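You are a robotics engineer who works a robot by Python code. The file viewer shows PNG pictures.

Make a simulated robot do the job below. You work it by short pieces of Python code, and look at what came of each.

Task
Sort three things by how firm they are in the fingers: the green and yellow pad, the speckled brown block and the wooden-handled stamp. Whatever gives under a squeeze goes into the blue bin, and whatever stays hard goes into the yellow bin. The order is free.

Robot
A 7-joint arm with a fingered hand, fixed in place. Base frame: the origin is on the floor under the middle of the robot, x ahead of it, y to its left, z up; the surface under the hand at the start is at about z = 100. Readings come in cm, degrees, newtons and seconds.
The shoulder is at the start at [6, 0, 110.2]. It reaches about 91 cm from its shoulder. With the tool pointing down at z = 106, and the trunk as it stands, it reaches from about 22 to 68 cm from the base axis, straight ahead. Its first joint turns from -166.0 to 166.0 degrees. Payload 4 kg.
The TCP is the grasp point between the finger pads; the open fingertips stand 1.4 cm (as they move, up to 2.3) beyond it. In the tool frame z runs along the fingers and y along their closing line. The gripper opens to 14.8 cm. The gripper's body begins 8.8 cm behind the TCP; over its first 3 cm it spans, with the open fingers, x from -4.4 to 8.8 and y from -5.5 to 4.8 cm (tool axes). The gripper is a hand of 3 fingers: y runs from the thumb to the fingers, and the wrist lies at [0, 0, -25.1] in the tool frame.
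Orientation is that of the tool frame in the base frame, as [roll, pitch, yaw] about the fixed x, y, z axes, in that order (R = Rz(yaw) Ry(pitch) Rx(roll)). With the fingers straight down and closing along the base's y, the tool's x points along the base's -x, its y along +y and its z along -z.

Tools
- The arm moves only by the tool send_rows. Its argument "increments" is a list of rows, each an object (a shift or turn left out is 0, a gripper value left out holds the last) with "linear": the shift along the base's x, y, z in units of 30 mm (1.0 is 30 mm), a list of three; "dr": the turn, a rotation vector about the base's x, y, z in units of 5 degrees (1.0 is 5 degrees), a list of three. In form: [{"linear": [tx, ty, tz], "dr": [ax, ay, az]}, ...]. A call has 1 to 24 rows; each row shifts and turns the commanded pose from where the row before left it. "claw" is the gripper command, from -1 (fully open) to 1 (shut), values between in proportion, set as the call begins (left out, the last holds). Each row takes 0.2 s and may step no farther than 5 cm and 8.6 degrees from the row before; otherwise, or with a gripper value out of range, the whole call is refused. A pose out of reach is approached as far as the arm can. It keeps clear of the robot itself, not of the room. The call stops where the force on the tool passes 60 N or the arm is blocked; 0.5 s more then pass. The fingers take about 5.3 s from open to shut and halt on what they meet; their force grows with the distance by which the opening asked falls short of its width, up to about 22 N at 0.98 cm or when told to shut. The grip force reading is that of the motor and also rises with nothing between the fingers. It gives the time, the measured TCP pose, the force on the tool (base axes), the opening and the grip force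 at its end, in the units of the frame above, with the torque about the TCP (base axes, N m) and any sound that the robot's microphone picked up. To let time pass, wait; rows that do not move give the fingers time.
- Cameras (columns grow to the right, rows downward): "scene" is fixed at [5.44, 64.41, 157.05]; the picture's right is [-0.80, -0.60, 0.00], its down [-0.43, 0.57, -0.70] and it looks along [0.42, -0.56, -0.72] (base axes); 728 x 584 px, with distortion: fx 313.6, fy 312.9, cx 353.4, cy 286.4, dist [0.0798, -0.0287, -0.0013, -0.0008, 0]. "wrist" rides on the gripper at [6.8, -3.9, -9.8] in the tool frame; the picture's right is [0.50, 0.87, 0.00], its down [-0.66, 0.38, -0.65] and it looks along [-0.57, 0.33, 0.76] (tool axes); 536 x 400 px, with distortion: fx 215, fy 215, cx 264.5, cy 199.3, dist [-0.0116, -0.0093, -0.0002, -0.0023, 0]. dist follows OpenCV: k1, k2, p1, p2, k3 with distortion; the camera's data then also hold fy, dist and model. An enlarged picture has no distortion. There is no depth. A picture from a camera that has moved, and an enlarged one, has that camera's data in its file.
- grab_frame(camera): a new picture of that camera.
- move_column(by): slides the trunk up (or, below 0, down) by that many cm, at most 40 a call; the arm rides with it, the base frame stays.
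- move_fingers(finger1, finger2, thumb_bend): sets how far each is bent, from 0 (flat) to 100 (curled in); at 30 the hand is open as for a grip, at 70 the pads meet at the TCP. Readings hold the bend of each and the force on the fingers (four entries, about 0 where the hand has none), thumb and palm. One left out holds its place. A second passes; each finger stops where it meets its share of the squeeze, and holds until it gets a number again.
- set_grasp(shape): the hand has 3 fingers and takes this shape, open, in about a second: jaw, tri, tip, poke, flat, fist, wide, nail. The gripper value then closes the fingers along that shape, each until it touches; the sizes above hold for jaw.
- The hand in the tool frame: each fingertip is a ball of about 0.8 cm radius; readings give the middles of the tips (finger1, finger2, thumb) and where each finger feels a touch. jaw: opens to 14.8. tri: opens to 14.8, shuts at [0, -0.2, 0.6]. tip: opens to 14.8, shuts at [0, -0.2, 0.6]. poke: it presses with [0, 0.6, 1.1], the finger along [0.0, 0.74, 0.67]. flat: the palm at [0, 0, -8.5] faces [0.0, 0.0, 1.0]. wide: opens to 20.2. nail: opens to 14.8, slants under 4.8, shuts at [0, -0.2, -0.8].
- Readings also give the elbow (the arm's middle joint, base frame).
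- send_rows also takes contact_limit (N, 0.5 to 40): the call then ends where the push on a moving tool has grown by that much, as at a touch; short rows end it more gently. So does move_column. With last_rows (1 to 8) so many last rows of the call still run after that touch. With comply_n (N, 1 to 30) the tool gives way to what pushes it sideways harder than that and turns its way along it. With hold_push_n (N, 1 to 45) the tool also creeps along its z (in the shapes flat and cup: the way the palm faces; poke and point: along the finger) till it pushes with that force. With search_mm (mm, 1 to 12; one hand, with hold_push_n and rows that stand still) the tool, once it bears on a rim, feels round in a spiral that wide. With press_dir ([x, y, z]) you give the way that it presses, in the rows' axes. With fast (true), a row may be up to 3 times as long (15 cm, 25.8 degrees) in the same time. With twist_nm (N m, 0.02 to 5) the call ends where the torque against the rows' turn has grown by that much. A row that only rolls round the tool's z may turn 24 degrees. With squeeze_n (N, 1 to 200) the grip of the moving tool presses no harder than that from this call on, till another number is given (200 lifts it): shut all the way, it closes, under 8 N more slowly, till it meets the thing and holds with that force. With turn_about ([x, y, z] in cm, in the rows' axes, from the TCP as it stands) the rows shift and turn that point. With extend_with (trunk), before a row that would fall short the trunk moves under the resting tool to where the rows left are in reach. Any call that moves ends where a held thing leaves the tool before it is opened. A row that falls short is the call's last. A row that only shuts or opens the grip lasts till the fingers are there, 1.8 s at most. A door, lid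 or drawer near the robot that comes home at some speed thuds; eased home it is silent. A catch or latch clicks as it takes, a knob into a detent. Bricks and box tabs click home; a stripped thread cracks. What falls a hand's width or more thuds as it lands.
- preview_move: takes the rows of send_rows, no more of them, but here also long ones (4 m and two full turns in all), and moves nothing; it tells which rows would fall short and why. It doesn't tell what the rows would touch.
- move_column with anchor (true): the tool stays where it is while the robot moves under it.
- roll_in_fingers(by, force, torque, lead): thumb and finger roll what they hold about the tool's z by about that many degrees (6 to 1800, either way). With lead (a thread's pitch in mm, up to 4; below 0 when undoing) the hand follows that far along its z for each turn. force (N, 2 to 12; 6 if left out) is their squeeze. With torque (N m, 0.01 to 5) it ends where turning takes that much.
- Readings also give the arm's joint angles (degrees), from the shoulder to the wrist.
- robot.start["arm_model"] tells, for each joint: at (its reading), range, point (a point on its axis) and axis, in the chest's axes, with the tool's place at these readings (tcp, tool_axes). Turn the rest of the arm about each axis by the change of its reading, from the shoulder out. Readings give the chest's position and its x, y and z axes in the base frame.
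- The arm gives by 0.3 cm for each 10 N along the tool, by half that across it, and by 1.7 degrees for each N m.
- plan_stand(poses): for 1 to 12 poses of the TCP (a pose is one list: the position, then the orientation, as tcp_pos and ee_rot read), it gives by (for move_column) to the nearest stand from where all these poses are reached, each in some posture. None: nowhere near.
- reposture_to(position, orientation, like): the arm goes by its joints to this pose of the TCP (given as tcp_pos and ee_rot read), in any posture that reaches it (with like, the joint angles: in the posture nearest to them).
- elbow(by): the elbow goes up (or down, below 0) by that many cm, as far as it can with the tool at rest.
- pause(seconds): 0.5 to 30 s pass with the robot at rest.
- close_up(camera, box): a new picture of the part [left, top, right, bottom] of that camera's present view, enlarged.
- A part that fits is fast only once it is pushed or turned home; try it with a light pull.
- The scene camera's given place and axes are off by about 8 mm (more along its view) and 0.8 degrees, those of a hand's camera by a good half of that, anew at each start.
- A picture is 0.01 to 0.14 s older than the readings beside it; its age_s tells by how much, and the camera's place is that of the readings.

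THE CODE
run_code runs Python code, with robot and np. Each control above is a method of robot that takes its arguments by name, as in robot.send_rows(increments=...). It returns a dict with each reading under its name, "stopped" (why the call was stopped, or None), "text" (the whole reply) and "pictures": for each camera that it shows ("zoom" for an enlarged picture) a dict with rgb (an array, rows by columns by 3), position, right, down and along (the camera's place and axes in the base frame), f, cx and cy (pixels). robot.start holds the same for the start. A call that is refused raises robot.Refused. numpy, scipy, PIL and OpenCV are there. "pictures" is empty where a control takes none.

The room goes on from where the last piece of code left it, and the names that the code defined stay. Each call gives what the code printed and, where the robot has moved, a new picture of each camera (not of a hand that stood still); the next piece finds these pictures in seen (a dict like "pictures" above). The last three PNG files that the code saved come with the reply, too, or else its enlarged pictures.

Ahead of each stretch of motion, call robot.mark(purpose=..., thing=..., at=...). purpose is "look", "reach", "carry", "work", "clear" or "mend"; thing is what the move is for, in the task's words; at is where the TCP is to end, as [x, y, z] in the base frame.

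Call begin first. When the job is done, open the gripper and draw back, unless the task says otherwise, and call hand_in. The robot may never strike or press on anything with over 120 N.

Request:
begin()

```text
The code runs in /workdir/runs/start0.
t: 0.0
tcp_pos: [22.21, 32.83, 132.91]
ee_rot: [179.9, 0.1, -179.9]
force: [-0.1, 0.3, 0.1]
moment: [0.02, -0.01, -0.01]
opening: 14.8
gripper_force: 0.1
shape: jaw
bend: [30.0, 30.0, 30.0]
finger forces: [0.1, 0.0, 0.1, 0.0, 0.1, 0.0]
fingertips: [[7.08, 4.11, 0.54], [-7.15, 4.11, 0.63], [-0.03, -8.2, 0.57]]
joint angles: [-60.4, 6.8, 3.9, 62.4, -0.5, 110.8, -26.1]
elbow: [9.76, 6.61, 143.13]
trunk travel left (down, up): [-53.7, 5.3]
chest position: [0.09, -0.03, 110.18]
chest axes: [[1.0, -0.0002, 0.0], [0.0002, 1.0, -0.0001], [0.0, 0.0001, 1.0]]
at 0 s; pictures: scene, wrist
```

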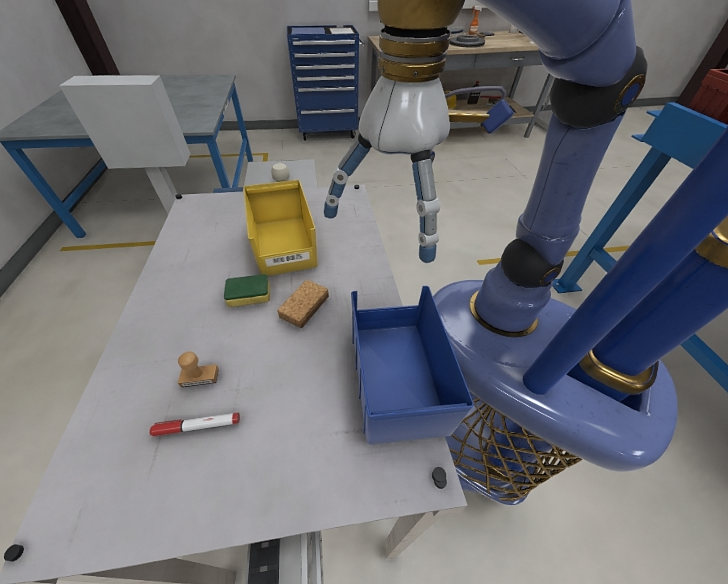

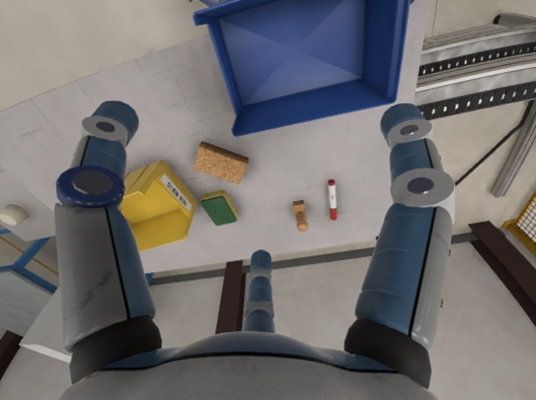

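```python
import cv2, json
from PIL import Image
print({k:v for k,v in robot.start.items() if k not in('pictures','text')})
for k,p in robot.start['pictures'].items():
    print(k,{a:b for a,b in p.items() if a!='rgb'})
Z={}
for n,b in dict(a=[210,255,340,345],b=[140,335,260,445],c=[225,165,345,285]).items():
    r=robot.close_up(camera='scene',box=b)
    p=r['pictures']['zoom'];Z[n]=p
    print(n,p['rgb'].shape,{a:b for a,b in p.items() if a!='rgb'})
    Image.fromarray(p['rgb']).save(f'z_{n}.png')
```

```text
{'stopped': None, 't': 0.0, 'tcp_pos': [22.21, 32.83, 132.91], 'ee_rot': [179.9, 0.1, -179.9], 'force': [-0.1, 0.3, 0.1], 'moment': [0.02, -0.01, -0.01], 'opening': 14.8, 'gripper_force': 0.1, 'shape': 'jaw', 'bend': [30.0, 30.0, 30.0], 'finger forces': [0.1, 0.0, 0.1, 0.0, 0.1, 0.0], 'fingertips': [[7.08, 4.11, 0.54], [-7.15, 4.11, 0.63], [-0.03, -8.2, 0.57]], 'joint angles': [-60.4, 6.8, 3.9, 62.4, -0.5, 110.8, -26.1], 'elbow': [9.76, 6.61, 143.13], 'trunk travel left (down, up)': [-53.7, 5.3], 'chest position': [0.09, -0.03, 110.18], 'chest axes': [[1.0, -0.0002, 0.0], [0.0002, 1.0, -0.0001], [0.0, 0.0001, 1.0]], 'arm_model': {'at': [-60.35, 6.78, 3.9, 62.37, -0.54, 110.78, -26.09], 'range': [[-164.0, 164.0], [-84.0, 118.0], [-147.0, 147.0], [2.0, 147.0], [-164.0, 164.0], [-115.0, 115.0], [-172.0, 172.0]], 'point': [[6.0, -0.01, -16.17], [6.0, -0.02, 0.02], [6.59, 1.02, 10.05], [9.54, 6.7, 33.01], [13.23, 14.21, 40.11], [22.23, 32.69, 47.95], [22.24, 32.7, 40.95]], 'axis': [[0.0, 0.0001, -1.0], [-0.8691, 0.4947, 0.0001], [0.0584, 0.1025, 0.993], [-0.9005, 0.4349, 0.0081], [0.409, 0.8401, 0.3563], [-0.899, 0.4379, -0.0007], [0.0014, 0.0011, -1.0]], 'slides': [False, False, False, False, False, False, False], 'tcp': [22.26, 32.72, 22.88], 'tool_axes': [[-1.0, -0.0021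, -0.0014], [-0.0021, 1.0, 0.0011], [0.0014, 0.0011, -1.0]]}}
scene {'position': array([  5.44,  64.41, 157.05]), 'right': array([-0.7993, -0.6009,  0.    ]), 'down': array([-0.4304,  0.5725, -0.6978]), 'along': array([ 0.4194, -0.5578, -0.7163]), 'f': 313.6, 'cx': 353.4, 'cy': 286.4, 'fy': 312.9, 'dist': array([ 0.0798, -0.0287, -0.0013, -0.0008,  0.    ]), 'model': 'radial', 'age_s': 0.084}
wrist {'position': array([ 15.57,  28.88, 142.73]), 'right': array([-0.5021,  0.8649, -0.    ]), 'down': array([0.6539, 0.3795, 0.6545]), 'along': array([ 0.5661,  0.3286, -0.7561]), 'f': 215.0, 'cx': 264.5, 'cy': 199.3, 'fy': 215.0, 'dist': array([-0.0116, -0.0093, -0.0002, -0.0023,  0.    ]), 'model': 'radial', 'age_s': 0.075}
a (581, 728, 3) {'position': array([  5.44,  64.41, 157.05]), 'right': array([-0.7993, -0.6009,  0.    ]), 'down': array([-0.4304,  0.5725, -0.6978]), 'along': array([ 0.4194, -0.5578, -0.7163]), 'f': 1787.4, 'cx': 804.0, 'cy': 213.0, 'age_s': 0.084}
b (581, 728, 3) {'position': array([  5.44,  64.41, 157.05]), 'right': array([-0.7993, -0.6009,  0.    ]), 'down': array([-0.4304,  0.5725, -0.6978]), 'along': array([ 0.4194, -0.5578, -0.7163]), 'f': 1685.1, 'cx': 1164.7, 'cy': -254.8, 'age_s': 0.084}
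c (581, 728, 3) {'position': array([  5.44,  64.41, 157.05]), 'right': array([-0.7993, -0.6009,  0.    ]), 'down': array([-0.4304,  0.5725, -0.6978]), 'along': array([ 0.4194, -0.5578, -0.7163]), 'f': 1534.3, 'cx': 694.0, 'cy': 587.6, 'age_s': 0.084}
at 0 s; pictures: z_a.png, z_b.png, z_c.png
```

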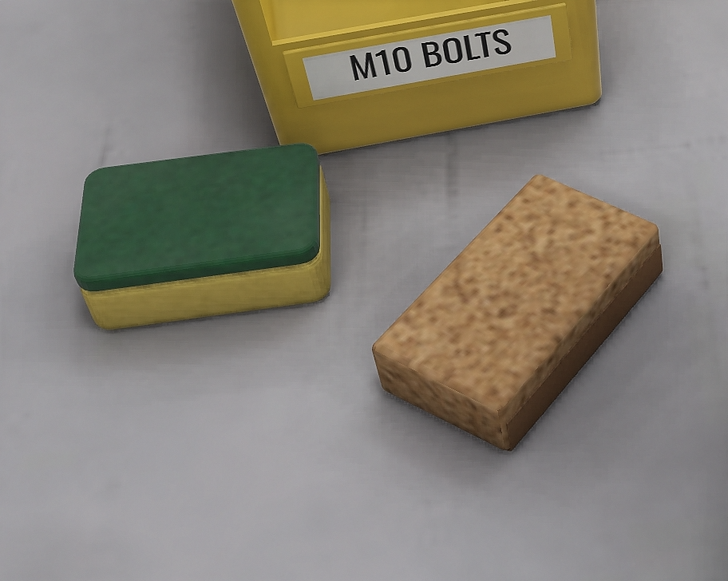

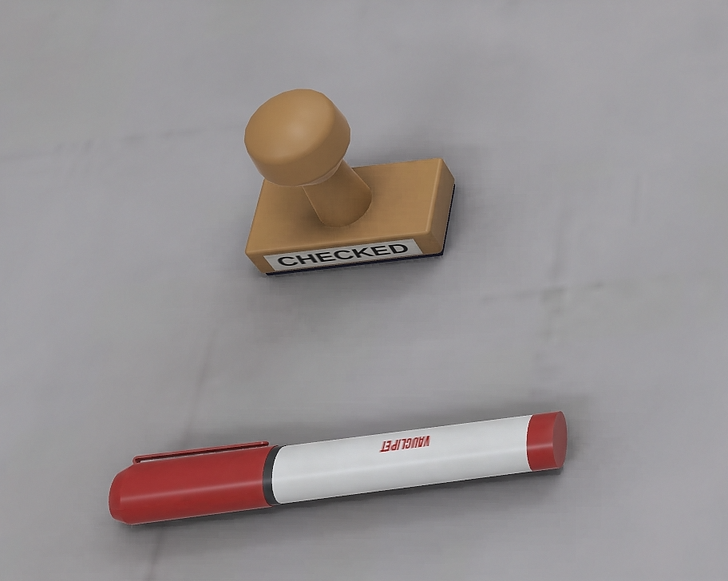

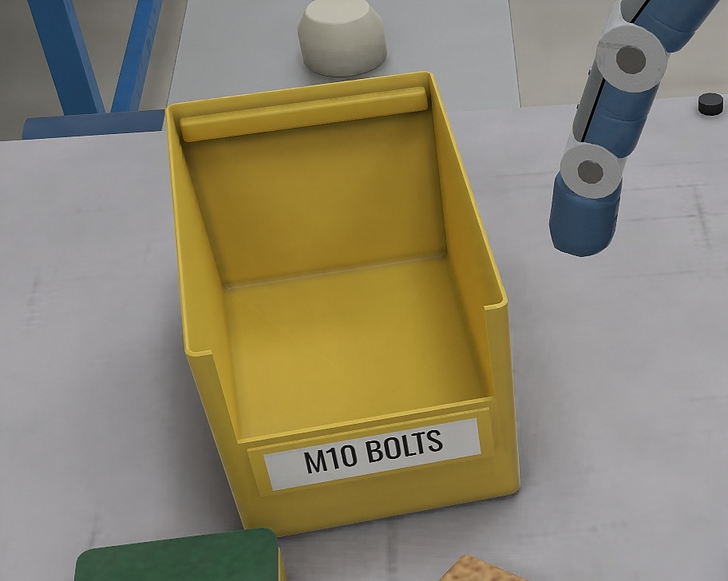

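```python
for n,(c,b) in dict(d=('scene',[330,275,490,455]),e=('wrist',[170,130,270,240]),f=('wrist',[270,170,360,245])).items():
    r=robot.close_up(camera=c,box=b)
    p=r['pictures']['zoom'];Z[n]=p
    print(n,p['rgb'].shape,{a:b for a,b in p.items() if a!='rgb'})
    Image.fromarray(p['rgb']).save(f'z_{n}.png')
```

```text
d (581, 728, 3) {'position': array([  5.44,  64.41, 157.05]), 'right': array([-0.7993, -0.6009,  0.    ]), 'down': array([-0.4304,  0.5725, -0.6978]), 'along': array([ 0.4194, -0.5578, -0.7163]), 'f': 1027.5, 'cx': 181.3, 'cy': 37.3, 'age_s': 0.084}
e (396, 536, 3) {'position': array([ 15.57,  28.88, 142.73]), 'right': array([-0.5021,  0.8649, -0.    ]), 'down': array([0.6539, 0.3795, 0.6545]), 'along': array([ 0.5661,  0.3286, -0.7561]), 'f': 772.3, 'cx': 427.8, 'cy': 249.1, 'age_s': 0.075}
f (396, 536, 3) {'position': array([ 15.57,  28.88, 142.73]), 'right': array([-0.5021,  0.8649, -0.    ]), 'down': array([0.6539, 0.3795, 0.6545]), 'along': array([ 0.5661,  0.3286, -0.7561]), 'f': 1128.1, 'cx': 1.1, 'cy': 154.2, 'age_s': 0.075}
at 0 s; pictures: z_d.png, z_e.png, z_f.png
```

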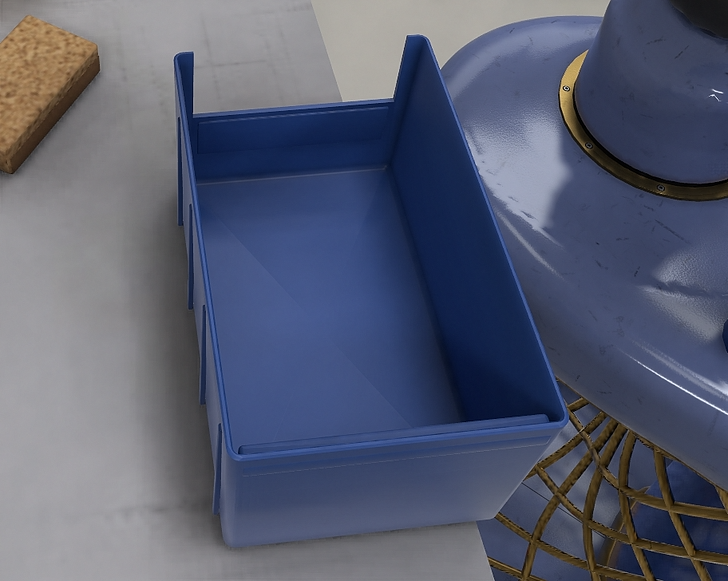

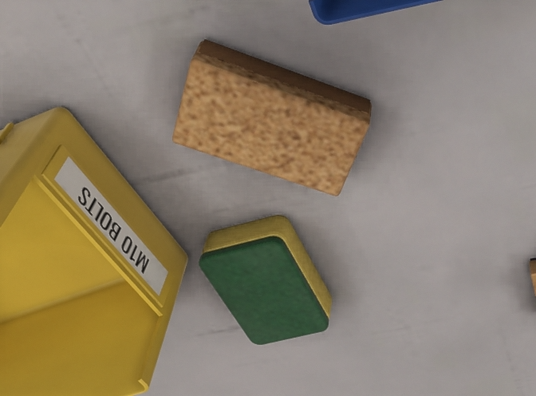

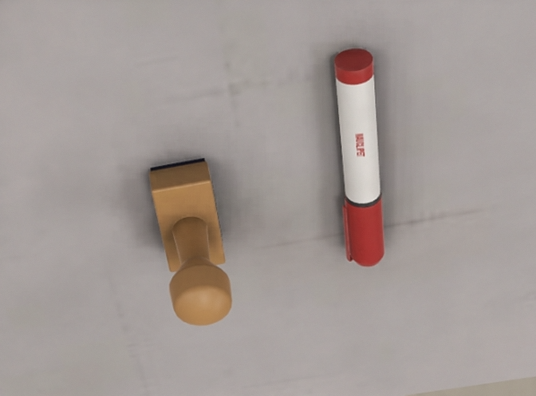

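```python
def ray(p,uv):
    u,v=uv
    if 'dist' in p and p.get('dist') is not None:
        K=np.array([[p['f'],0,p['cx']],[0,p.get('fy',p['f']),p['cy']],[0,0,1]])
        x,y=cv2.undistortPoints(np.array([[[u,v]]],float),K,np.array(p['dist']))[0,0]
    else:
        x,y=(u-p['cx'])/p['f'],(v-p['cy'])/p['f']
    d=x*np.array(p['right'])+y*np.array(p['down'])+np.array(p['along'])
    return np.array(p['position'],float),d/np.linalg.norm(d)
def onz(p,uv,z):
    o,d=ray(p,uv);return o+d*(z-o[2])/d[2]
def tri(*obs):
    A=np.zeros((3,3));b=np.zeros(3);R=[ray(p,uv) for p,uv in obs]
    for o,d in R:
        M=np.eye(3)-np.outer(d,d);A+=M;b+=M@o
    X=np.linalg.solve(A,b)
    return X,max(np.linalg.norm(np.cross(X-o,d)) for o,d in R)
def proj(p,X):
    d=np.array(X,float)-p['position'];c=np.array([d@p['right'],d@p['down'],d@p['along']])
    if p.get('dist') is not None:
        K=np.array([[p['f'],0,p['cx']],[0,p.get('fy',p['f']),p['cy']],[0,0,1]])
        return cv2.projectPoints(c[None],np.zeros(3),np.zeros(3),K,np.array(p['dist']))[0][0,0]
    return np.array([p['cx']+p['f']*c[0]/c[2],p['cy']+p['f']*c[1]/c[2]])
np.set_printoptions(precision=2,suppress=True)
M={'blkA':(('a',(538,175)),('e',(173,141))),'blkB':(('a',(658,226)),('e',(195,55))),'blkC':(('a',(503,418)),('e',(370,118))),'blkD':(('a',(372,347)),('e',(339,196))),
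'blkB0':(('a',(663,270)),('e',(205,40))),'blkC0':(('a',(510,451)),('e',(371,100))),
'ybin0R':(('a',(601,101)),('e',(64,106))),
'lblTR':(('a',(550,15)),('e',(54,180))),'lblBR':(('a',(555,57)),('e',(69,157))),'lblBL':(('a',(314,100)),('e',(167,271))),'lblTL':(('a',(303,58)),('e',(160,295))),
'knob':(('b',(292,123)),('f',(202,303))),
'st1':(('b',(442,157)),('f',(152,191))),'st2':(('b',(430,234)),('f',(210,180))),'st2_0':(('b',(443,254)),('f',(204,159))),'st1_0':(('b',(455,186)),('f',(150,168))),
'mk':(('b',(560,440)),('f',(354,59))),
'bbinTL':(('d',(178,55)),('e',(323,23)))}
for k,v in M.items():
    X,e=tri(*[(Z[a],b) for a,b in v]);print(k,X,round(e,2), [onz(Z[a],b,100) for a,b in v])
```

```text
blkA [ 45.74  28.45 104.11] 0.8 [array([ 49.97,  25.33, 100.  ]), array([ 47.84,  28.38, 100.  ])]
blkB [ 39.6   27.79 104.37] 0.84 [array([ 43.52,  24.51, 100.  ]), array([ 41.24,  27.6 , 100.  ])]
blkC [ 38.77  38.1  103.22] 0.66 [array([ 41.59,  36.4 , 100.  ]), array([ 39.85,  38.71, 100.  ])]
blkD [ 44.77  38.93 103.66] 0.78 [array([ 48.51,  36.97, 100.  ]), array([ 46.45,  39.71, 100.  ])]
blkB0 [ 39.61  27.89 102.01] 0.65 [array([ 41.65,  26.39, 100.  ]), array([ 40.01,  27.8 , 100.  ])]
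blkC0 [ 38.79  38.05 101.11] 0.65 [array([ 40.24,  37.43, 100.  ]), array([ 38.66,  38.16, 100.  ])]
ybin0R [ 48.17  21.92 102.16] 0.86 [array([ 51.  ,  19.84, 100.  ]), array([ 48.76,  21.62, 100.  ])]
lblTR [ 49.21  23.42 107.54] 0.9 [array([ 57.28,  16.57, 100.  ]), array([ 54.94,  22.38, 100.  ])]
lblBR [ 49.15  23.48 105.28] 0.9 [array([ 54.91,  18.79, 100.  ]), array([ 52.52,  22.81, 100.  ])]
lblBL [ 56.07  31.34 104.51] 1.0 [array([ 61.94,  27.98, 100.  ]), array([ 59.27,  31.62, 100.  ])]
lblTL [ 55.93  31.44 106.98] 1.03 [array([ 64.66,  26.22, 100.  ]), array([ 61.99,  31.93, 100.  ])]
knob [ 46.64  57.7  107.02] 0.8 [array([ 53.61,  56.68, 100.  ]), array([ 51.48,  62.86, 100.  ])]
st1 [ 45.34  54.51 101.96] 0.74 [array([ 47.71,  54.11, 100.  ]), array([ 45.83,  55.44, 100.  ])]
st2 [ 43.31  56.63 101.8 ] 0.66 [array([ 45.37,  56.35, 100.  ]), array([ 43.71,  57.56, 100.  ])]
st2_0 [ 43.4   56.6  100.17] 0.67 [array([ 44.32,  56.56, 100.  ]), array([ 42.72,  56.43, 100.  ])]
st1_0 [ 45.34  54.64 100.11] 0.7 [array([ 46.28,  54.57, 100.  ]), array([ 44.58,  54.43, 100.  ])]
mk [ 34.46  58.43 100.78] 0.55 [array([ 35.49,  58.38, 100.  ]), array([ 34.21,  58.75, 100.  ])]
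bbinTL [ 29.61  32.01 113.71] 0.44 [array([ 37.91,  21.64, 100.  ]), array([ 35.53,  33.39, 100.  ])]
at 0 s; pictures: none, as the robot has not moved
```

```python
for n,(c,b) in dict(g=('scene',[290,70,480,275]),h=('scene',[215,262,285,318]),i=('wrist',[185,180,255,232])).items():
    r=robot.close_up(camera=c,box=b)
    p=r['pictures']['zoom'];Z[n]=p
    print(n,p['rgb'].shape,p['f'],p['cx'],p['cy'])
    Image.fromarray(p['rgb']).save(f'z_{n}.png')
from scipy.spatial.transform import Rotation as Rot
def Rm(e): return Rot.from_euler('xyz',e,degrees=True).as_matrix()
S=robot.start
tips=[np.array(S['tcp_pos'])+Rm(S['ee_rot'])@np.array(t) for t in S['fingertips']]
for t in tips: print(t,proj(Z['g'],t),proj(S['pictures']['wrist'],t))
```

```text
g (581, 728, 3) 917.1 273.2 613.8
h (581, 728, 3) 3261.7 1426.8 252.6
i (396, 536, 3) 1635.5 605.9 146.5
[ 15.12  36.93 132.36] [490.24 547.61] [413.01 115.98]
[ 29.35  36.95 132.3 ] [217.51 427.7 ] [265.18 260.77]
[ 22.26  24.63 132.33] [477.57 364.59] [117.89 115.  ]
at 0 s; pictures: z_g.png, z_h.png, z_i.png
```

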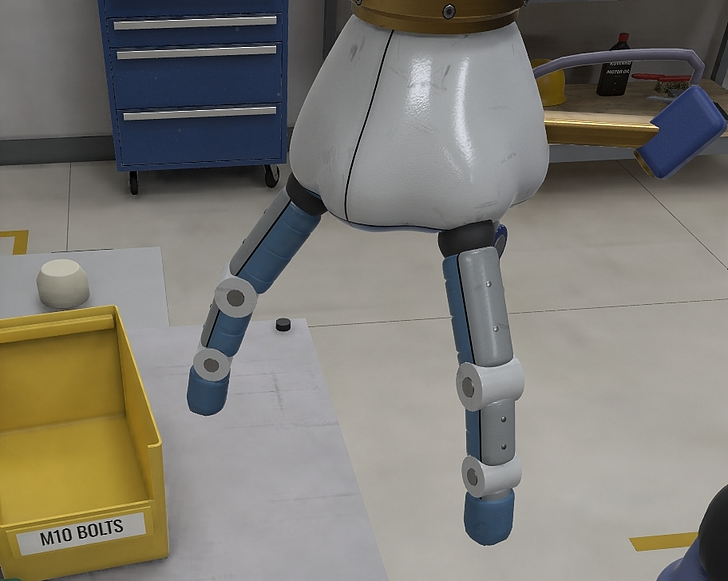

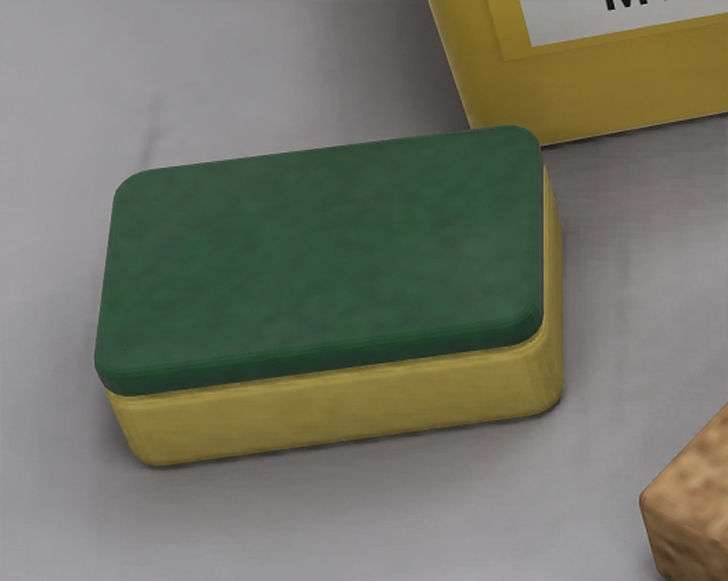

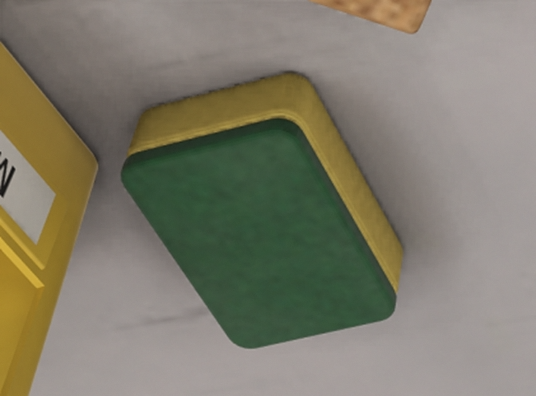

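```python
from PIL import ImageDraw
ims=[]
for n,b,t in [('t1',[365,85,445,155],tips[0]),('t2',[225,235,295,295],tips[1]),('t3',[75,85,155,155],tips[2])]:
    p=robot.close_up(camera='wrist',box=b)['pictures']['zoom'];Z[n]=p
    im=Image.fromarray(p['rgb']);d=ImageDraw.Draw(im);u,v=proj(p,t)
    pts=[proj(p,t+0.8*w/np.linalg.norm(w)) for w in np.random.randn(3000,3)]
    hull=cv2.convexHull(np.array(pts,np.float32))[:,0]
    d.polygon([tuple(q) for q in hull],outline='red');d.ellipse([u-2,v-2,u+2,v+2],fill='red');print(n,u,v,p['f'])
    im.save(n+'.png')
```

```text
t1 308.7037138393032 178.2065229062854 1170.1
t2 301.2598681659173 169.1000034925468 1409.6
t3 288.17386219344144 172.96467162780147 1179.9
at 0 s; pictures: t1.png, t2.png, t3.png
```

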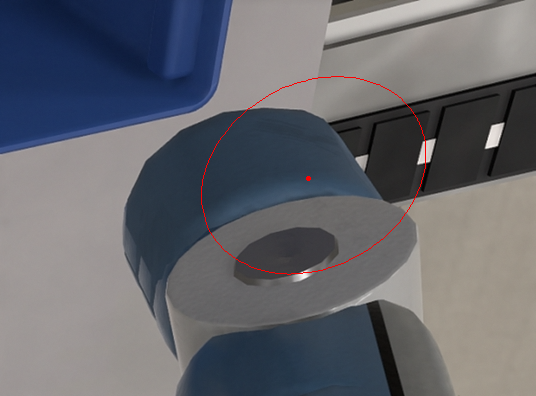

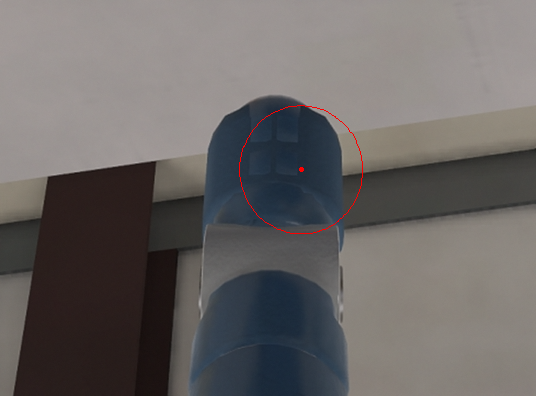

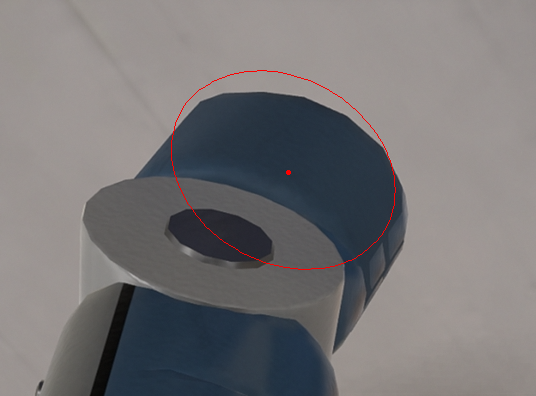

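```python
from scipy.optimize import least_squares
R0=Rm(S['ee_rot'])
CAM={k:('s',None) for k in 'abcdgh'};CAM.update({k:('w',R0) for k in ['e','f','i','t1','t2','t3']})
Z['S']=S['pictures']['scene'];Z['W']=S['pictures']['wrist'];CAM['S']=('s',None);CAM['W']=('w',R0)
def corr(p,kind,Rt,c):
    q=dict(p)
    if kind=='s': dp=c[0:3];dR=Rot.from_rotvec(np.radians(c[3:6])).as_matrix()
    else: dp=Rt@c[6:9];dR=Rot.from_rotvec(Rt@np.radians(c[9:12])).as_matrix()
    q['position']=np.array(p['position'])+dp
    for a in('right','down','along'): q[a]=dR@np.array(p[a])
    return q
def cam(k,c): return corr(Z[k],*CAM[k],c)
known=[('g',(489,520),tips[0],4),('g',(207,398),tips[1],4),('t1',(245,205),tips[0],15),('t2',(275,160),tips[1],7),('t3',(275,185),tips[2],15)]
M2={k:v for k,v in M.items() if k not in('ybin0R','bbinTL','knob')}
names=list(M2)
def res(x):
    c=x[:12];zt=x[12];P=dict(zip(names,x[13:].reshape(-1,3)))
    C={k:cam(k,c) for k in CAM}
    r=list(c[:3]/0.6)+list(c[3:6]/0.6)+list(c[6:9]/0.35)+list(c[9:12]/0.35)+[(zt-100)/0.7]
    for k,uv,X,s in known: r+=list((proj(C[k],X)-uv)/s)
    for n in names:
        for k,uv in M2[n]: r+=list((proj(C[k],P[n])-uv)/2.0)
    for n in('blkB0','blkC0','st1_0','st2_0'): r.append((P[n][2]-zt)/0.15)
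    for a,b in[('blkA','blkB'),('blkA','blkC'),('blkA','blkD'),('lblTR','lblTL'),('lblBR','lblBL'),('st1','st2')]: r.append((P[a][2]-P[b][2])/0.05)
    return np.array(r)
x0=np.r_[np.zeros(12),100,np.concatenate([tri(*[(Z[a],b) for a,b in M2[n]])[0] for n in names])]
sol=least_squares(res,x0);c=sol.x[:12];print(c,sol.x[12],sol.cost)
cov=np.linalg.inv(sol.jac.T@sol.jac);sd=np.sqrt(np.diag(cov));print(sd[:16])
for n,X in zip(names,sol.x[13:].reshape(-1,3)):print(n,X)
print(sol.fun)
for k in('ybin0R','bbinTL','knob'): print(k,tri(*[(cam(a,c),b) for a,b in M[k]]))
```

```text
[ 0.02 -0.53 -0.89  0.91  0.74  0.02  0.39  0.13 -0.26 -0.13 -0.12 -0.07] 99.77884344611172 10.557869584117304
[0.26 0.33 0.33 0.32 0.28 0.31 0.1  0.11 0.11 0.28 0.28 0.26 0.47 0.4
 0.21 0.45]
blkA [ 45.94  28.63 102.35]
blkB [ 39.9   27.88 102.35]
blkC [ 38.38  38.65 102.33]
blkD [ 44.68  39.35 102.36]
blkB0 [39.87 27.97 99.85]
blkC0 [38.61 38.52 99.79]
lblTR [ 49.49  23.48 105.83]
lblBR [ 49.55  23.48 103.34]
lblBL [ 55.94  31.73 103.33]
lblTL [ 55.82  31.8  105.83]
st1 [ 44.76  55.01 101.46]
st2 [ 42.64  57.11 101.46]
st2_0 [42.76 57.1  99.76]
st1_0 [44.69 55.15 99.71]
mk [ 33.83  58.93 100.45]
[ 0.03 -0.89 -1.49  1.51  1.24  0.03  1.13  0.36 -0.73 -0.36 -0.36 -0.21
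 -0.32 -0.17 -0.18  0.54 -0.25 -0.04 -0.6   0.13 -0.04  0.3   0.29 -0.26
 -0.02 -0.06 -0.44  0.59  0.98 -0.86  1.21  0.39 -0.79  1.19  0.52 -0.21
  0.51 -0.78 -0.25 -0.65  0.05 -0.21 -0.94 -0.09 -0.02 -0.01 -0.16 -0.13
 -0.29  0.22 -0.35 -0.24 -0.   -0.07 -0.38  0.16 -0.06  0.14  0.28  0.14
  0.32 -0.27  0.44  0.09  0.31 -0.33  0.2  -0.04 -0.23  0.28 -0.08 -0.01
 -0.1   0.13 -0.01  0.08 -0.32  0.45  0.13  0.03  0.02 -0.02  0.04  0.46
  0.06 -0.47 -0.12 -0.09  0.37 -0.22 -0.02  0.06  0.08]
ybin0R (array([48.69, 21.82, 99.97]), np.float64(0.03711577004728248))
bbinTL (array([ 29.48,  32.32, 112.34]), np.float64(0.08643094507385028))
knob (array([ 45.88,  58.07, 106.77]), np.float64(0.08678154140651362))
at 0 s; pictures: none, as the robot has not moved
```

```python
C={k:cam(k,c) for k in CAM}
# pad virtual top corners
for a,b in [((541,118),(115,163)),((542,312),(293,122)),((93,378),(397,314)),((118,173),(237,352))]:
    print('pad',tri((C['h'],a),(C['i'],b)))
print('stamp top',[onz(C['b'],uv,101.46) for uv in[(442,157),(430,234),(246,253),(264,180)]])
print('stamp top w',[onz(C['f'],uv,101.46) for uv in[(152,191),(210,180),(225,262),(169,272)]])
print('yellow bottom',onz(C['c'],(520,491),99.8),onz(C['e'],(188,258),99.8),onz(C['e'],(64,106),99.8))
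print('yellow top front left',tri((C['c'],(187,353)),(C['e'],(147,389))))
print('yellow lip',tri((C['c'],(238,443)),(C['e'],(160,316))))
for z in(111,112):print('yellow top',[onz(C['c'],uv,z) for uv in[(186,354),(508,304),(432,71),(166,104)]])
print('blue top',[onz(C['d'],uv,112.3) for uv in[(174,54),(427,35),(570,424),(229,459)]])
print('blue bottom',[onz(C['d'],uv,99.8) for uv in[(224,549),(495,518)]],[onz(C['d'],uv,100.1) for uv in[(388,167)]])
print('blue top w',[onz(C['W'],uv,112.3) for uv in[(233,136),(396,103),(193,14)]])
print('marker',onz(C['b'],(110,497),100.6),onz(C['b'],(560,440),100.6))
```

```text
pad (array([ 54.26,  33.05, 102.86]), np.float64(0.1264654996460339))
pad (array([ 49.43,  37.36, 103.16]), np.float64(0.13467994023111599))
pad (array([ 56.28,  44.25, 102.64]), np.float64(0.06246773284470587))
pad (array([ 60.9 ,  40.01, 102.74]), np.float64(0.021622024016611754))
stamp top [array([ 44.79,  54.99, 101.46]), array([ 42.62,  57.11, 101.46]), array([ 47.12,  61.39, 101.46]), array([ 49.11,  59.39, 101.46])]
stamp top w [array([ 44.72,  55.02, 101.46]), array([ 42.66,  57.09, 101.46]), array([ 47.  ,  61.37, 101.46]), array([ 49.13,  59.25, 101.46])]
yellow bottom [48.78 21.68 99.8 ] [57.45 32.88 99.8 ] [48.87 21.79 99.8 ]
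yellow top front left (array([ 57.58,  33.16, 112.04]), np.float64(0.07098024050884169))
yellow lip (array([ 56.89,  32.36, 106.49]), np.float64(0.03916383340367459))
yellow top [array([ 58.9 ,  32.47, 111.  ]), array([ 49.42,  20.45, 111.  ]), array([ 68.12,   6.15, 111.  ]), array([ 77.63,  18.04, 111.  ])]
yellow top [array([ 57.72,  33.16, 112.  ]), array([ 48.45,  21.41, 112.  ]), array([ 66.73,   7.43, 112.  ]), array([ 76.03,  19.06, 112.  ])]
blue top [array([ 29.63,  32.39, 112.3 ]), array([ 18.71,  22.27, 112.3 ]), array([  2.9 ,  39.26, 112.3 ]), array([ 13.82,  49.35, 112.3 ])]
blue bottom [array([13.78, 49.1 , 99.8 ]), array([ 3.35, 39.35, 99.8 ])] [array([ 18.78,  23.13, 100.1 ])]
blue top w [array([ 29.71,  32.01, 112.3 ]), array([ 13.98,  49.31, 112.3 ]), array([ 19.  ,  22.29, 112.3 ])]
marker [ 43.77  68.72 100.6 ] [ 33.76  58.94 100.6 ]
at 0 s; pictures: none, as the robot has not moved
```

```python
T0=np.array(S['tcp_pos'])
def inplane(p,uv,ang,off):
    o,d=ray(p,uv);o=R0.T@(o-T0);d=R0.T@d
    e=np.array([np.cos(np.radians(ang)),np.sin(np.radians(ang)),0]);n=np.array([-e[1],e[0],0])
    s=np.sign(o@n);t=(s*off-o@n)/(d@n);X=o+t*d
    return np.array([X@e,X[2]]),round(t/p['f'],4)
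for nm,uv,off in[('base',(307,195),0),('mid',(235,297),1.0),('dist',(211,365),0.9),('tip',(207,398),0),('midedge',(216,297),1.0),('distedge',(195,365),0.9)]:
    print(nm,inplane(C['g'],uv,150,off))
print('wrist view f1',inplane(C['W'],(421,185),30,1.0),inplane(C['W'],(407,130),30,.9),'thumb',inplane(C['W'],(90,184),-90,1.0),inplane(C['W'],(104,127),-90,.9))
for uv in[(637,152),(655,178),(727,125),(697,86)]: print('cam',inplane(C['g'],uv,-30,0),inplane(C['g'],uv,-30,1.2))
def Rphi(phi,tilt=0,head=0):
    R=Rot.from_euler('z',phi-90,degrees=True).as_matrix()@np.diag([-1.,1,-1])
    ax=np.array([np.sin(np.radians(head)),-np.cos(np.radians(head)),0])
    return Rot.from_rotvec(ax*np.radians(tilt)).as_matrix()@R
def eul(R): return list(Rot.from_matrix(R).as_euler('xyz',degrees=True))
print(Rphi(55,21,55.6)[:,2])
for nm,p,R in[('blk',[44,33.8,102.5],Rphi(7.4)),('pad',[53.9,39.9,102.5],Rphi(135.7)),('padup',[53.9,39.9,108],Rphi(135.7)),('padup2',[53.9,39.9,116],Rphi(135.7)),('stamp',[45.6,57.7,107.2],Rphi(55.6,21,55.6)),('yb',[62.2,20.3,117],Rphi(52.5)),('yb2',[60,22,117],Rphi(52.5)),('bb',[16.3,35.8,103],Rphi(43))]:
    print(nm,robot.plan_stand(poses=[list(map(float,p))+list(map(float,eul(R)))])['text'])
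```

```text
base (array([ 4.04, -8.68]), np.float64(0.0417))
mid (array([ 6.75, -4.89]), np.float64(0.0428))
dist (array([ 7.9 , -1.62]), np.float64(0.0449))
tip (array([8.35, 0.68]), np.float64(0.0471))
midedge (array([ 7.53, -4.83]), np.float64(0.043))
distedge (array([ 8.61, -1.56]), np.float64(0.045))
wrist view f1 (array([ 6.39, -4.9 ]), np.float64(0.0376)) (array([ 7.43, -1.8 ]), np.float64(0.0497)) thumb (array([ 6.42, -4.89]), np.float64(0.039)) (array([ 7.61, -1.8 ]), np.float64(0.0511))
cam (array([  7.58, -10.78]), np.float64(0.0419)) (array([  7.29, -11.2 ]), np.float64(0.0405))
cam (array([ 8.46, -9.93]), np.float64(0.0424)) (array([  8.13, -10.38]), np.float64(0.041))
cam (array([ 10.3 , -11.78]), np.float64(0.0423)) (array([  9.91, -12.17]), np.float64(0.0409))
cam (array([  8.92, -12.94]), np.float64(0.0415)) (array([  8.58, -13.29]), np.float64(0.0401))
[ 0.2   0.3  -0.93]
blk by: 0.0
pad by: None
padup by: None
padup2 by: None
stamp by: None
yb by: None
yb2 by: None
bb by: 0.0
at 0 s; pictures: scene, wrist
```

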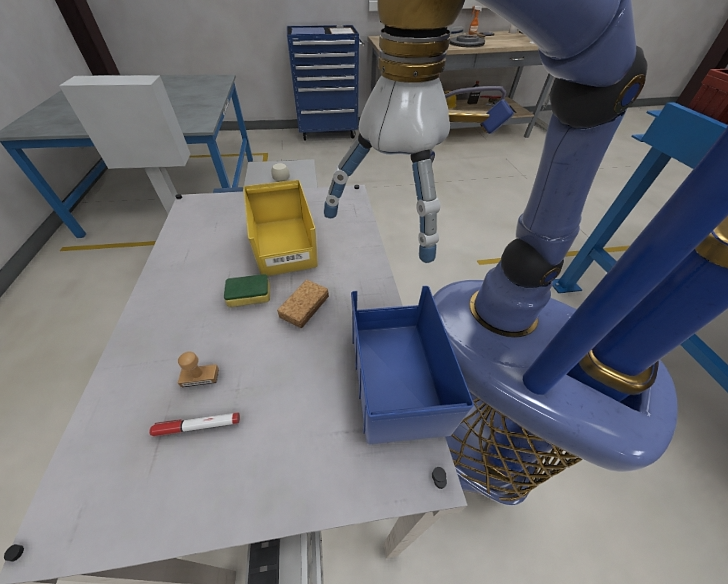

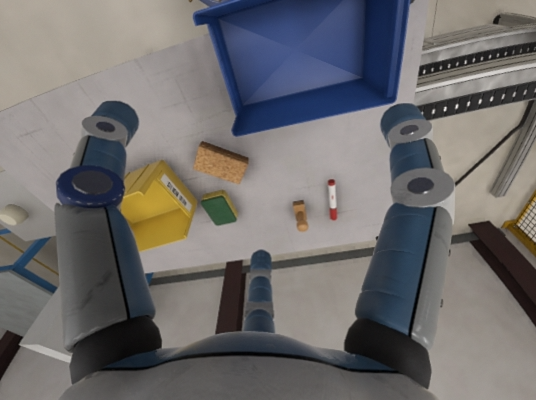

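```python
cur={'p':T0.copy(),'R':R0.copy()}
def longrows(poses,p=None,R=None):
    p=cur['p'] if p is None else p;R=cur['R'] if R is None else R;rows=[]
    for q,Q in poses:
        q=np.array(q,float)
        rows.append({'linear':list(map(float,(q-p)/3)),'dr':list(map(float,np.degrees(Rot.from_matrix(Q@R.T).as_rotvec())/5))});p,R=q,Q
    return rows
def wd(p,R,zs=110.2): return np.linalg.norm(np.array(p)-25.1*R[:,2]-np.array([6.1,0,zs]))
for nm,p,R in[('blk',[44,33.8,102.5],Rphi(7.4)),('pad',[53.9,39.9,102.5],Rphi(135.7)),('pad4',[53.9,39.9,102.5],Rphi(135.7,4,45.7)),('padup',[53.9,39.9,106],Rphi(135.7)),('stamp21',[45.6,57.7,107.2],Rphi(55.6,21,55.6)),('stamp25',[45.6,57.7,107.2],Rphi(55.6,25,55.6)),('stamp30',[45.6,57.7,107.2],Rphi(55.6,30,55.6)),('yb',[62.2,20.3,103],Rphi(52.5)),('yb2',[60,22,117],Rphi(52.5)),('yb3',[60,22,117],Rphi(52.5,10,20))]:
    print(nm,round(wd(p,R),1),robot.preview_move(increments=longrows([(p,R)]))['text'])
```

```text
blk 53.7 every row is in reach
fingertips at the last pose, as now bent (base frame): [[47.2, 41.3, 102.1], [49.0, 27.2, 102.1], [35.9, 32.6, 102.1]]
pad 64.6 every row is in reach
fingertips at the last pose, as now bent (base frame): [[46.1, 37.6, 102.1], [56.0, 47.7, 102.1], [59.8, 34.1, 102.1]]
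pad4 63.0 every row is in reach
fingertips at the last pose, as now bent (base frame): [[46.1, 37.6, 101.6], [56.0, 47.8, 102.6], [59.8, 34.1, 102.1]]
padup 65.7 every row is in reach
fingertips at the last pose, as now bent (base frame): [[46.1, 37.6, 105.6], [56.0, 47.7, 105.6], [59.8, 34.1, 105.6]]
stamp21 64.3 every row is in reach
fingertips at the last pose, as now bent (base frame): [[42.1, 64.9, 108.3], [53.8, 56.9, 108.3], [41.4, 51.5, 103.9]]
stamp25 62.5 every row is in reach
fingertips at the last pose, as now bent (base frame): [[42.0, 64.9, 108.6], [53.8, 56.9, 108.6], [41.6, 51.7, 103.4]]
stamp30 60.4 every row is in reach
fingertips at the last pose, as now bent (base frame): [[42.0, 64.8, 108.9], [53.7, 56.8, 108.9], [41.8, 52.0, 102.8]]
yb 62.3 every row is in reach
fingertips at the last pose, as now bent (base frame): [[59.1, 27.8, 102.6], [70.4, 19.1, 102.6], [57.3, 13.7, 102.6]]
yb2 66.4 every row is in reach
fingertips at the last pose, as now bent (base frame): [[56.9, 29.5, 116.6], [68.2, 20.8, 116.6], [55.1, 15.4, 116.6]]
yb3 62.4 every row is in reach
fingertips at the last pose, as now bent (base frame): [[57.0, 29.5, 116.5], [68.2, 20.8, 117.8], [55.3, 15.5, 115.4]]
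at 0 s; pictures: scene, wrist
```

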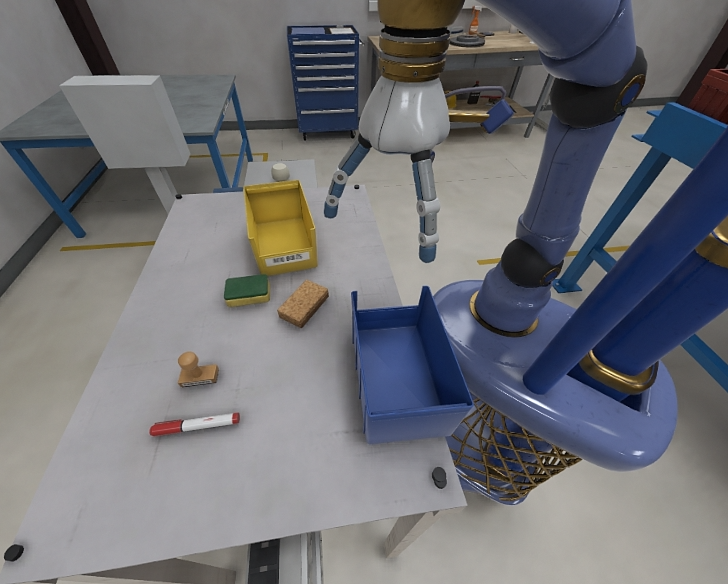

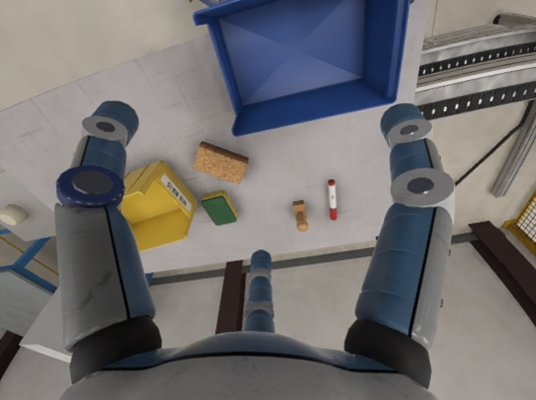

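```python
from scipy.interpolate import PchipInterpolator
from scipy.ndimage import gaussian_filter1d
def path(poses,vmax=3.6,wmax=7.5,smooth=0.6,ramp=2.0,p=None,R=None):
    # poses: way points after the present commanded pose; corners rounded, eased at both ends
    P=[cur['p'] if p is None else np.array(p,float)]+[np.array(q,float) for q,_ in poses];Rs=[cur['R'] if R is None else R]+[Q for _,Q in poses]
    qs=[Rot.from_matrix(Q).as_quat() for Q in Rs]
    for i in range(1,len(qs)):
        if qs[i]@qs[i-1]<0: qs[i]=-qs[i]
    T=[0]
    for i in range(1,len(P)):
        T.append(T[-1]+max(np.linalg.norm(P[i]-P[i-1])/vmax,np.degrees(Rot.from_matrix(Rs[i]@Rs[i-1].T).magnitude())/wmax,1e-3))
    from scipy.spatial.transform import Slerp
    n=600;t=np.linspace(0,T[-1],n)
    Q=Slerp(T,Rot.from_quat(qs))(np.clip(t,0,T[-1])).as_quat()
    for i in range(1,n):
        if Q[i]@Q[i-1]<0:Q[i]=-Q[i]
    X=np.c_[np.array([np.interp(t,T,[q[k] for q in P]) for k in range(3)]).T,Q]
    ext=np.r_[2*X[0]-X[:0:-1],X,2*X[-1]-X[-2::-1]]
    X=gaussian_filter1d(ext,min(max(smooth/(T[-1]/n),1e-2),n/5),axis=0)[n-1:2*n-1]
    N=max(2,int(np.ceil(T[-1]+ramp)))
    k=np.arange(N)+0.5;v=np.minimum(1,np.minimum(k,N-k)/ramp);s=np.cumsum(v)/v.sum()*T[-1]
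    Y=np.array([np.interp(s,t,X[:,j]) for j in range(7)]).T
    out=[(y[:3],Rot.from_quat(y[3:]).as_matrix()) for y in Y];out[-1]=(P[-1],Rs[-1])
    return out
KEYS=['t','stopped','tcp_pos','ee_rot','force','opening','gripper_force','bend','finger forces','fingertips']
def show(r): print(r['text']);print('--')
def send(pl,quiet=False,**kw):
    global last
    for i in range(0,len(pl),24):
        seg=pl[i:i+24]
        r=robot.send_rows(increments=longrows(seg),**kw);last=r
        if r['stopped']:
            cur['p']=np.array(r['tcp_pos']);cur['R']=Rm(r['ee_rot']);break
        cur['p'],cur['R']=np.array(seg[-1][0],float),seg[-1][1]
        kw.pop('claw',None)
    if not quiet: show(r)
    return r
blk=np.array([42.22,33.63]);phi=7.4;Rb=Rphi(phi)
g=np.r_[blk+1.6*Rb[:2,1],102.4]
pl=path([([g[0]-2.5,g[1],117],Rphi(25)),([g[0],g[1],108],Rb)],smooth=1.2)
print(len(pl));print(robot.preview_move(increments=longrows(pl))['text'])
robot.mark(purpose='reach',thing='the speckled brown block',at=list(map(float,g)))
r=send(pl,claw=-0.52)
```

```text
14
every row is in reach
fingertips at the last pose, as now bent (base frame): [[47.0, 41.3, 107.6], [48.9, 27.2, 107.6], [35.7, 32.7, 107.6]]
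t: 3.2
tcp_pos: [43.88, 33.64, 108.06]
ee_rot: [-179.8, 0.1, 97.7]
force: [0.3, 0.5, 0.6]
moment: [0.04, -0.02, 0.01]
opening: 11.13
gripper_force: 0.1
shape: jaw
bend: [40.0, 40.0, 40.0]
finger forces: [0.0, 0.1, 0.1, 0.1, 0.0, 0.0]
fingertips: [[5.44, 3.19, 0.58], [-5.49, 3.19, 0.58], [-0.04, -6.42, 0.63]]
joint angles: [-49.1, 27.6, -10.9, 78.5, 5.3, 74.6, 30.3]
elbow: [18.41, 13.61, 138.4]
joints allow a turn about the tool's z of: [170.0, -220.0]
trunk travel left (down, up): [-53.7, 5.3]
chest position: [0.09, -0.03, 110.18]
chest axes: [[1.0, 0.0, 0.0], [0.0, 1.0, -0.0002], [0.0, 0.0002, 1.0]]
--
at 3 s; pictures: scene, wrist
```

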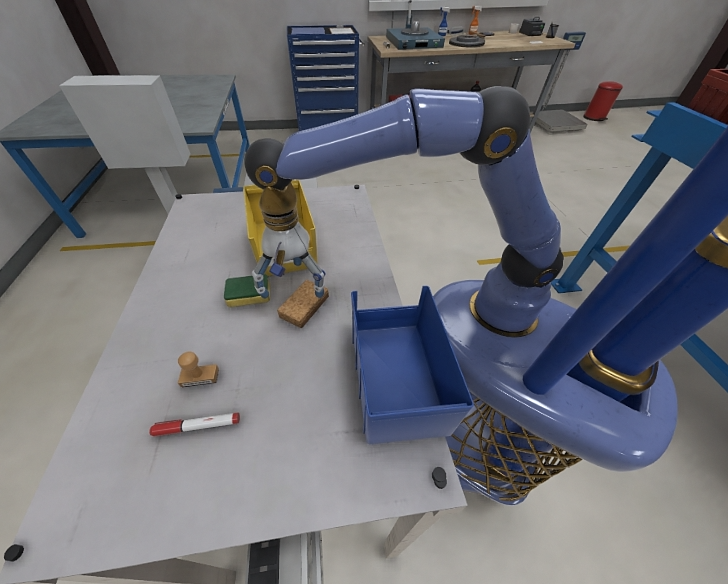

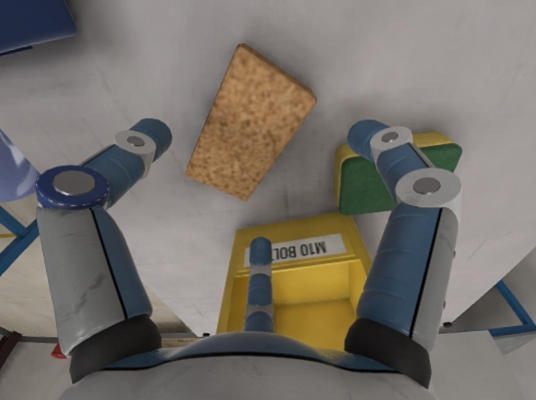

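```python
def snap(n,camn,box,save=True):
    p=robot.close_up(camera=camn,box=box)['pictures']['zoom'];Z[n]=p
    CAM[n]=('s',None) if camn=='scene' else ('w',Rm(last['ee_rot']))
    C[n]=cam(n,c)
    if save: Image.fromarray(p['rgb']).save(f'z_{n}.png')
    return C[n]
p=snap('j','wrist',[160,30,340,215]);q=snap('k','wrist',[220,195,380,300]);s=snap('l','scene',[235,215,345,330])
PP=dict(zip(names,sol.x[13:].reshape(-1,3)))
for n in['blkA','blkB','blkC','blkD']:print(n,proj(p,PP[n]))
for n in['lblTR','lblBR','lblBL','lblTL']:print(n,proj(q,PP[n]))
def tipsw(r): return [np.array(r['tcp_pos'])+Rm(r['ee_rot'])@np.array(t) for t in r['fingertips']]
tips1=tipsw(last)
for t in tips1:print(t,proj(s,t))
```

```text
blkA [258.43 359.34]
blkB [127.38 302.11]
blkC [238.52  14.64]
blkD [414.06 143.43]
lblTR [ 77.4  256.24]
lblBR [ 84.63 191.51]
lblBL [401.6 141.5]
lblTL [423.81 205.31]
[ 46.31  39.46 107.46] [246.01 385.82]
[ 47.77  28.63 107.48] [402.64 230.18]
[ 37.52  32.74 107.45] [513.47 384.57]
at 3 s; pictures: z_j.png, z_k.png, z_l.png
```

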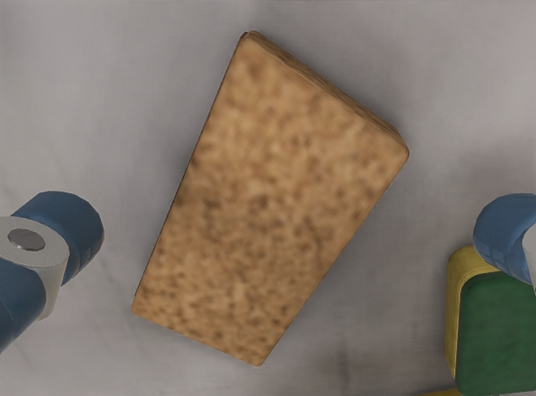

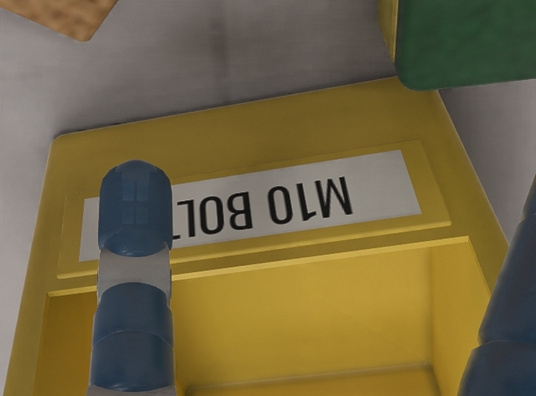

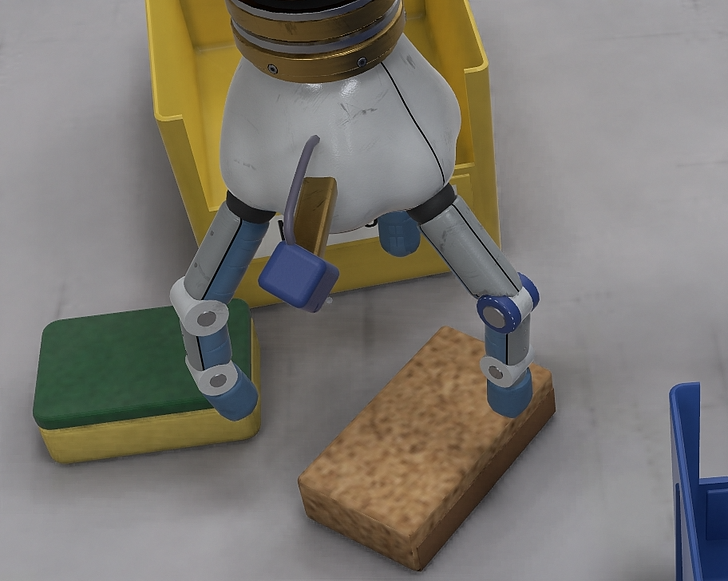

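```python
M2={k:list(v) for k,v in M2.items()}
M2['blkA'].append(('j',(260,367)));M2['blkB'].append(('j',(131,310)));M2['blkC'].append(('j',(243,33)));M2['blkD'].append(('j',(410,154)))
M2['lblTR'].append(('k',(79,260)));M2['lblBR'].append(('k',(85,198)));M2['lblBL'].append(('k',(400,149)));M2['lblTL'].append(('k',(421,213)))
known+=[('l',(237,400),tips1[0],5),('l',(399,238),tips1[1],4),('l',(509,398),tips1[2],4)]
def refit():
    global sol,c,PP,C
    sol=least_squares(res,sol.x);c=sol.x[:12];print(c,sol.x[12],sol.cost)
    PP=dict(zip(names,sol.x[13:].reshape(-1,3)));C={k:cam(k,c) for k in CAM}
    for n in names:print(n,PP[n])
refit();print(sol.fun)
for a,b in [((541,118),(115,163)),((542,312),(293,122)),((93,378),(397,314)),((118,173),(237,352))]:
    print('pad',tri((C['h'],a),(C['i'],b)))
print(np.mean([PP['blk'+k] for k in 'ABCD'],0))
```

```text
[ 0.14 -0.7  -1.16  0.74  0.56 -0.09  0.44  0.17 -0.34  0.21 -0.27  0.19] 99.8435682394435 18.552993617468555
blkA [ 46.15  28.26 102.37]
blkB [ 40.07  27.54 102.37]
blkC [ 38.61  38.34 102.34]
blkD [ 44.81  39.01 102.39]
blkB0 [40.01 27.65 99.91]
blkC0 [38.76 38.2  99.86]
lblTR [ 49.66  23.12 105.82]
lblBR [ 49.68  23.11 103.4 ]
lblBL [ 56.08  31.38 103.39]
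lblTL [ 56.03  31.41 105.82]
st1 [ 44.91  54.64 101.52]
st2 [ 42.78  56.73 101.52]
st2_0 [42.92 56.72 99.82]
st1_0 [44.84 54.77 99.77]
mk [ 34.    58.57 100.52]
[ 0.23 -1.17 -1.93  1.24  0.94 -0.15  1.25  0.49 -0.96  0.6  -0.78  0.55
 -0.22  0.03  0.28  0.12  0.2   0.06 -0.78  1.02 -0.57  1.15  0.36  1.08
 -1.45  0.21 -0.46  0.58 -1.76 -0.4  -0.23 -0.45 -0.37 -0.09 -0.57  0.57
  0.98 -1.19  1.33 -0.02 -0.29 -0.43 -0.82  0.71  0.92 -0.75 -0.11  0.05
  0.92 -0.83 -0.53  0.33  0.27 -0.55  0.13 -0.27 -0.75 -0.04  0.08 -0.13
 -0.05 -0.16  0.1   0.35 -0.69  0.09  0.49  0.    0.03  0.02 -0.55  0.25
  0.07  0.01  0.17  0.39  0.12 -0.1   0.35 -0.09  0.47 -0.41  0.11 -0.04
  0.08  0.09  0.32 -0.34  0.19 -0.03 -0.23  0.28 -0.07  0.01 -0.1   0.14
  0.01  0.09 -0.32  0.45  0.15  0.06  0.05 -0.05  0.11  0.45  0.11 -0.47
 -0.13 -0.13  0.61 -0.37 -0.08  0.11  0.08]
pad (array([ 54.4 ,  32.69, 102.93]), np.float64(0.11731926710748036))
pad (array([ 49.56,  37.02, 103.24]), np.float64(0.13103274836914555))
pad (array([ 56.41,  43.88, 102.72]), np.float64(0.05336984115180594))
pad (array([ 61.05,  39.62, 102.82]), np.float64(0.007535395643797234))
[ 42.41  33.29 102.37]
at 3 s; pictures: none, as the robot has not moved
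```

```python
blk=np.array([42.41,33.29]);g=np.r_[blk+1.55*Rb[:2,1],101.8]
robot.mark(purpose='reach',thing='the speckled brown block',at=list(map(float,g)))
r=send(path([(g,Rb)],vmax=2.0),contact_limit=8)
def hold(n): return [(cur['p'].copy(),cur['R'].copy())]*n
def gap(r):
    t=np.array(r['fingertips']);return round((t[0,1]+t[1,1])/2-t[2,1]-1.6,2)
if not r['stopped']:
    robot.mark(purpose='work',thing='the speckled brown block',at=list(map(float,g)))
    r=send(hold(1),claw=1,squeeze_n=3);print(gap(r))
```

```text
t: 6.2
tcp_pos: [43.78, 33.53, 101.83]
ee_rot: [-179.8, 0.0, 97.7]
force: [1.2, -0.4, -0.2]
moment: [0.02, 0.02, 0.02]
opening: 11.13
gripper_force: 0.1
shape: jaw
bend: [40.0, 40.0, 40.0]
finger forces: [0.0, 0.1, 0.0, 0.0, 0.0, 0.1]
fingertips: [[5.44, 3.19, 0.58], [-5.49, 3.19, 0.58], [-0.04, -6.42, 0.63]]
joint angles: [-50.1, 30.2, -12.4, 85.8, 6.9, 64.9, 28.7]
elbow: [19.51, 14.89, 137.45]
joints allow a turn about the tool's z of: [180.0, -250.0]
trunk travel left (down, up): [-53.7, 5.3]
chest position: [0.09, -0.03, 110.14]
chest axes: [[1.0, 0.0, 0.0], [0.0, 1.0, -0.0002], [0.0, 0.0002, 1.0]]
--
t: 8.3
tcp_pos: [43.92, 33.36, 101.85]
ee_rot: [-179.8, 0.0, 97.7]
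force: [-0.1, -0.3, -0.2]
mean force: [-0.19, -0.15, 0.19]
moment: [-0.03, 0.06, 0.01]
opening: 8.04
gripper_force: 3.2
shape: jaw
bend: [50.0, 50.0, 46.0]
finger forces: [1.6, 1.5, 0.0, 0.0, 3.3, 0.0]
fingertips: [[3.76, 2.29, 0.56], [-3.85, 2.3, 0.54], [0.06, -5.25, 0.66]]
touch: [[3.79, 1.59, 0.57], [-3.76, 1.62, 0.56], [-0.04, -4.63, 0.59]]
joint angles: [-50.0, 30.2, -12.4, 85.8, 6.9, 64.9, 28.6]
elbow: [19.51, 14.89, 137.45]
joints allow a turn about the tool's z of: [180.0, -250.0]
trunk travel left (down, up): [-53.7, 5.3]
chest position: [0.09, -0.03, 110.14]
chest axes: [[1.0, 0.0, 0.0], [0.0, 1.0, -0.0002], [0.0, 0.0002, 1.0]]
--
5.94
at 8 s; pictures: scene, wrist
```

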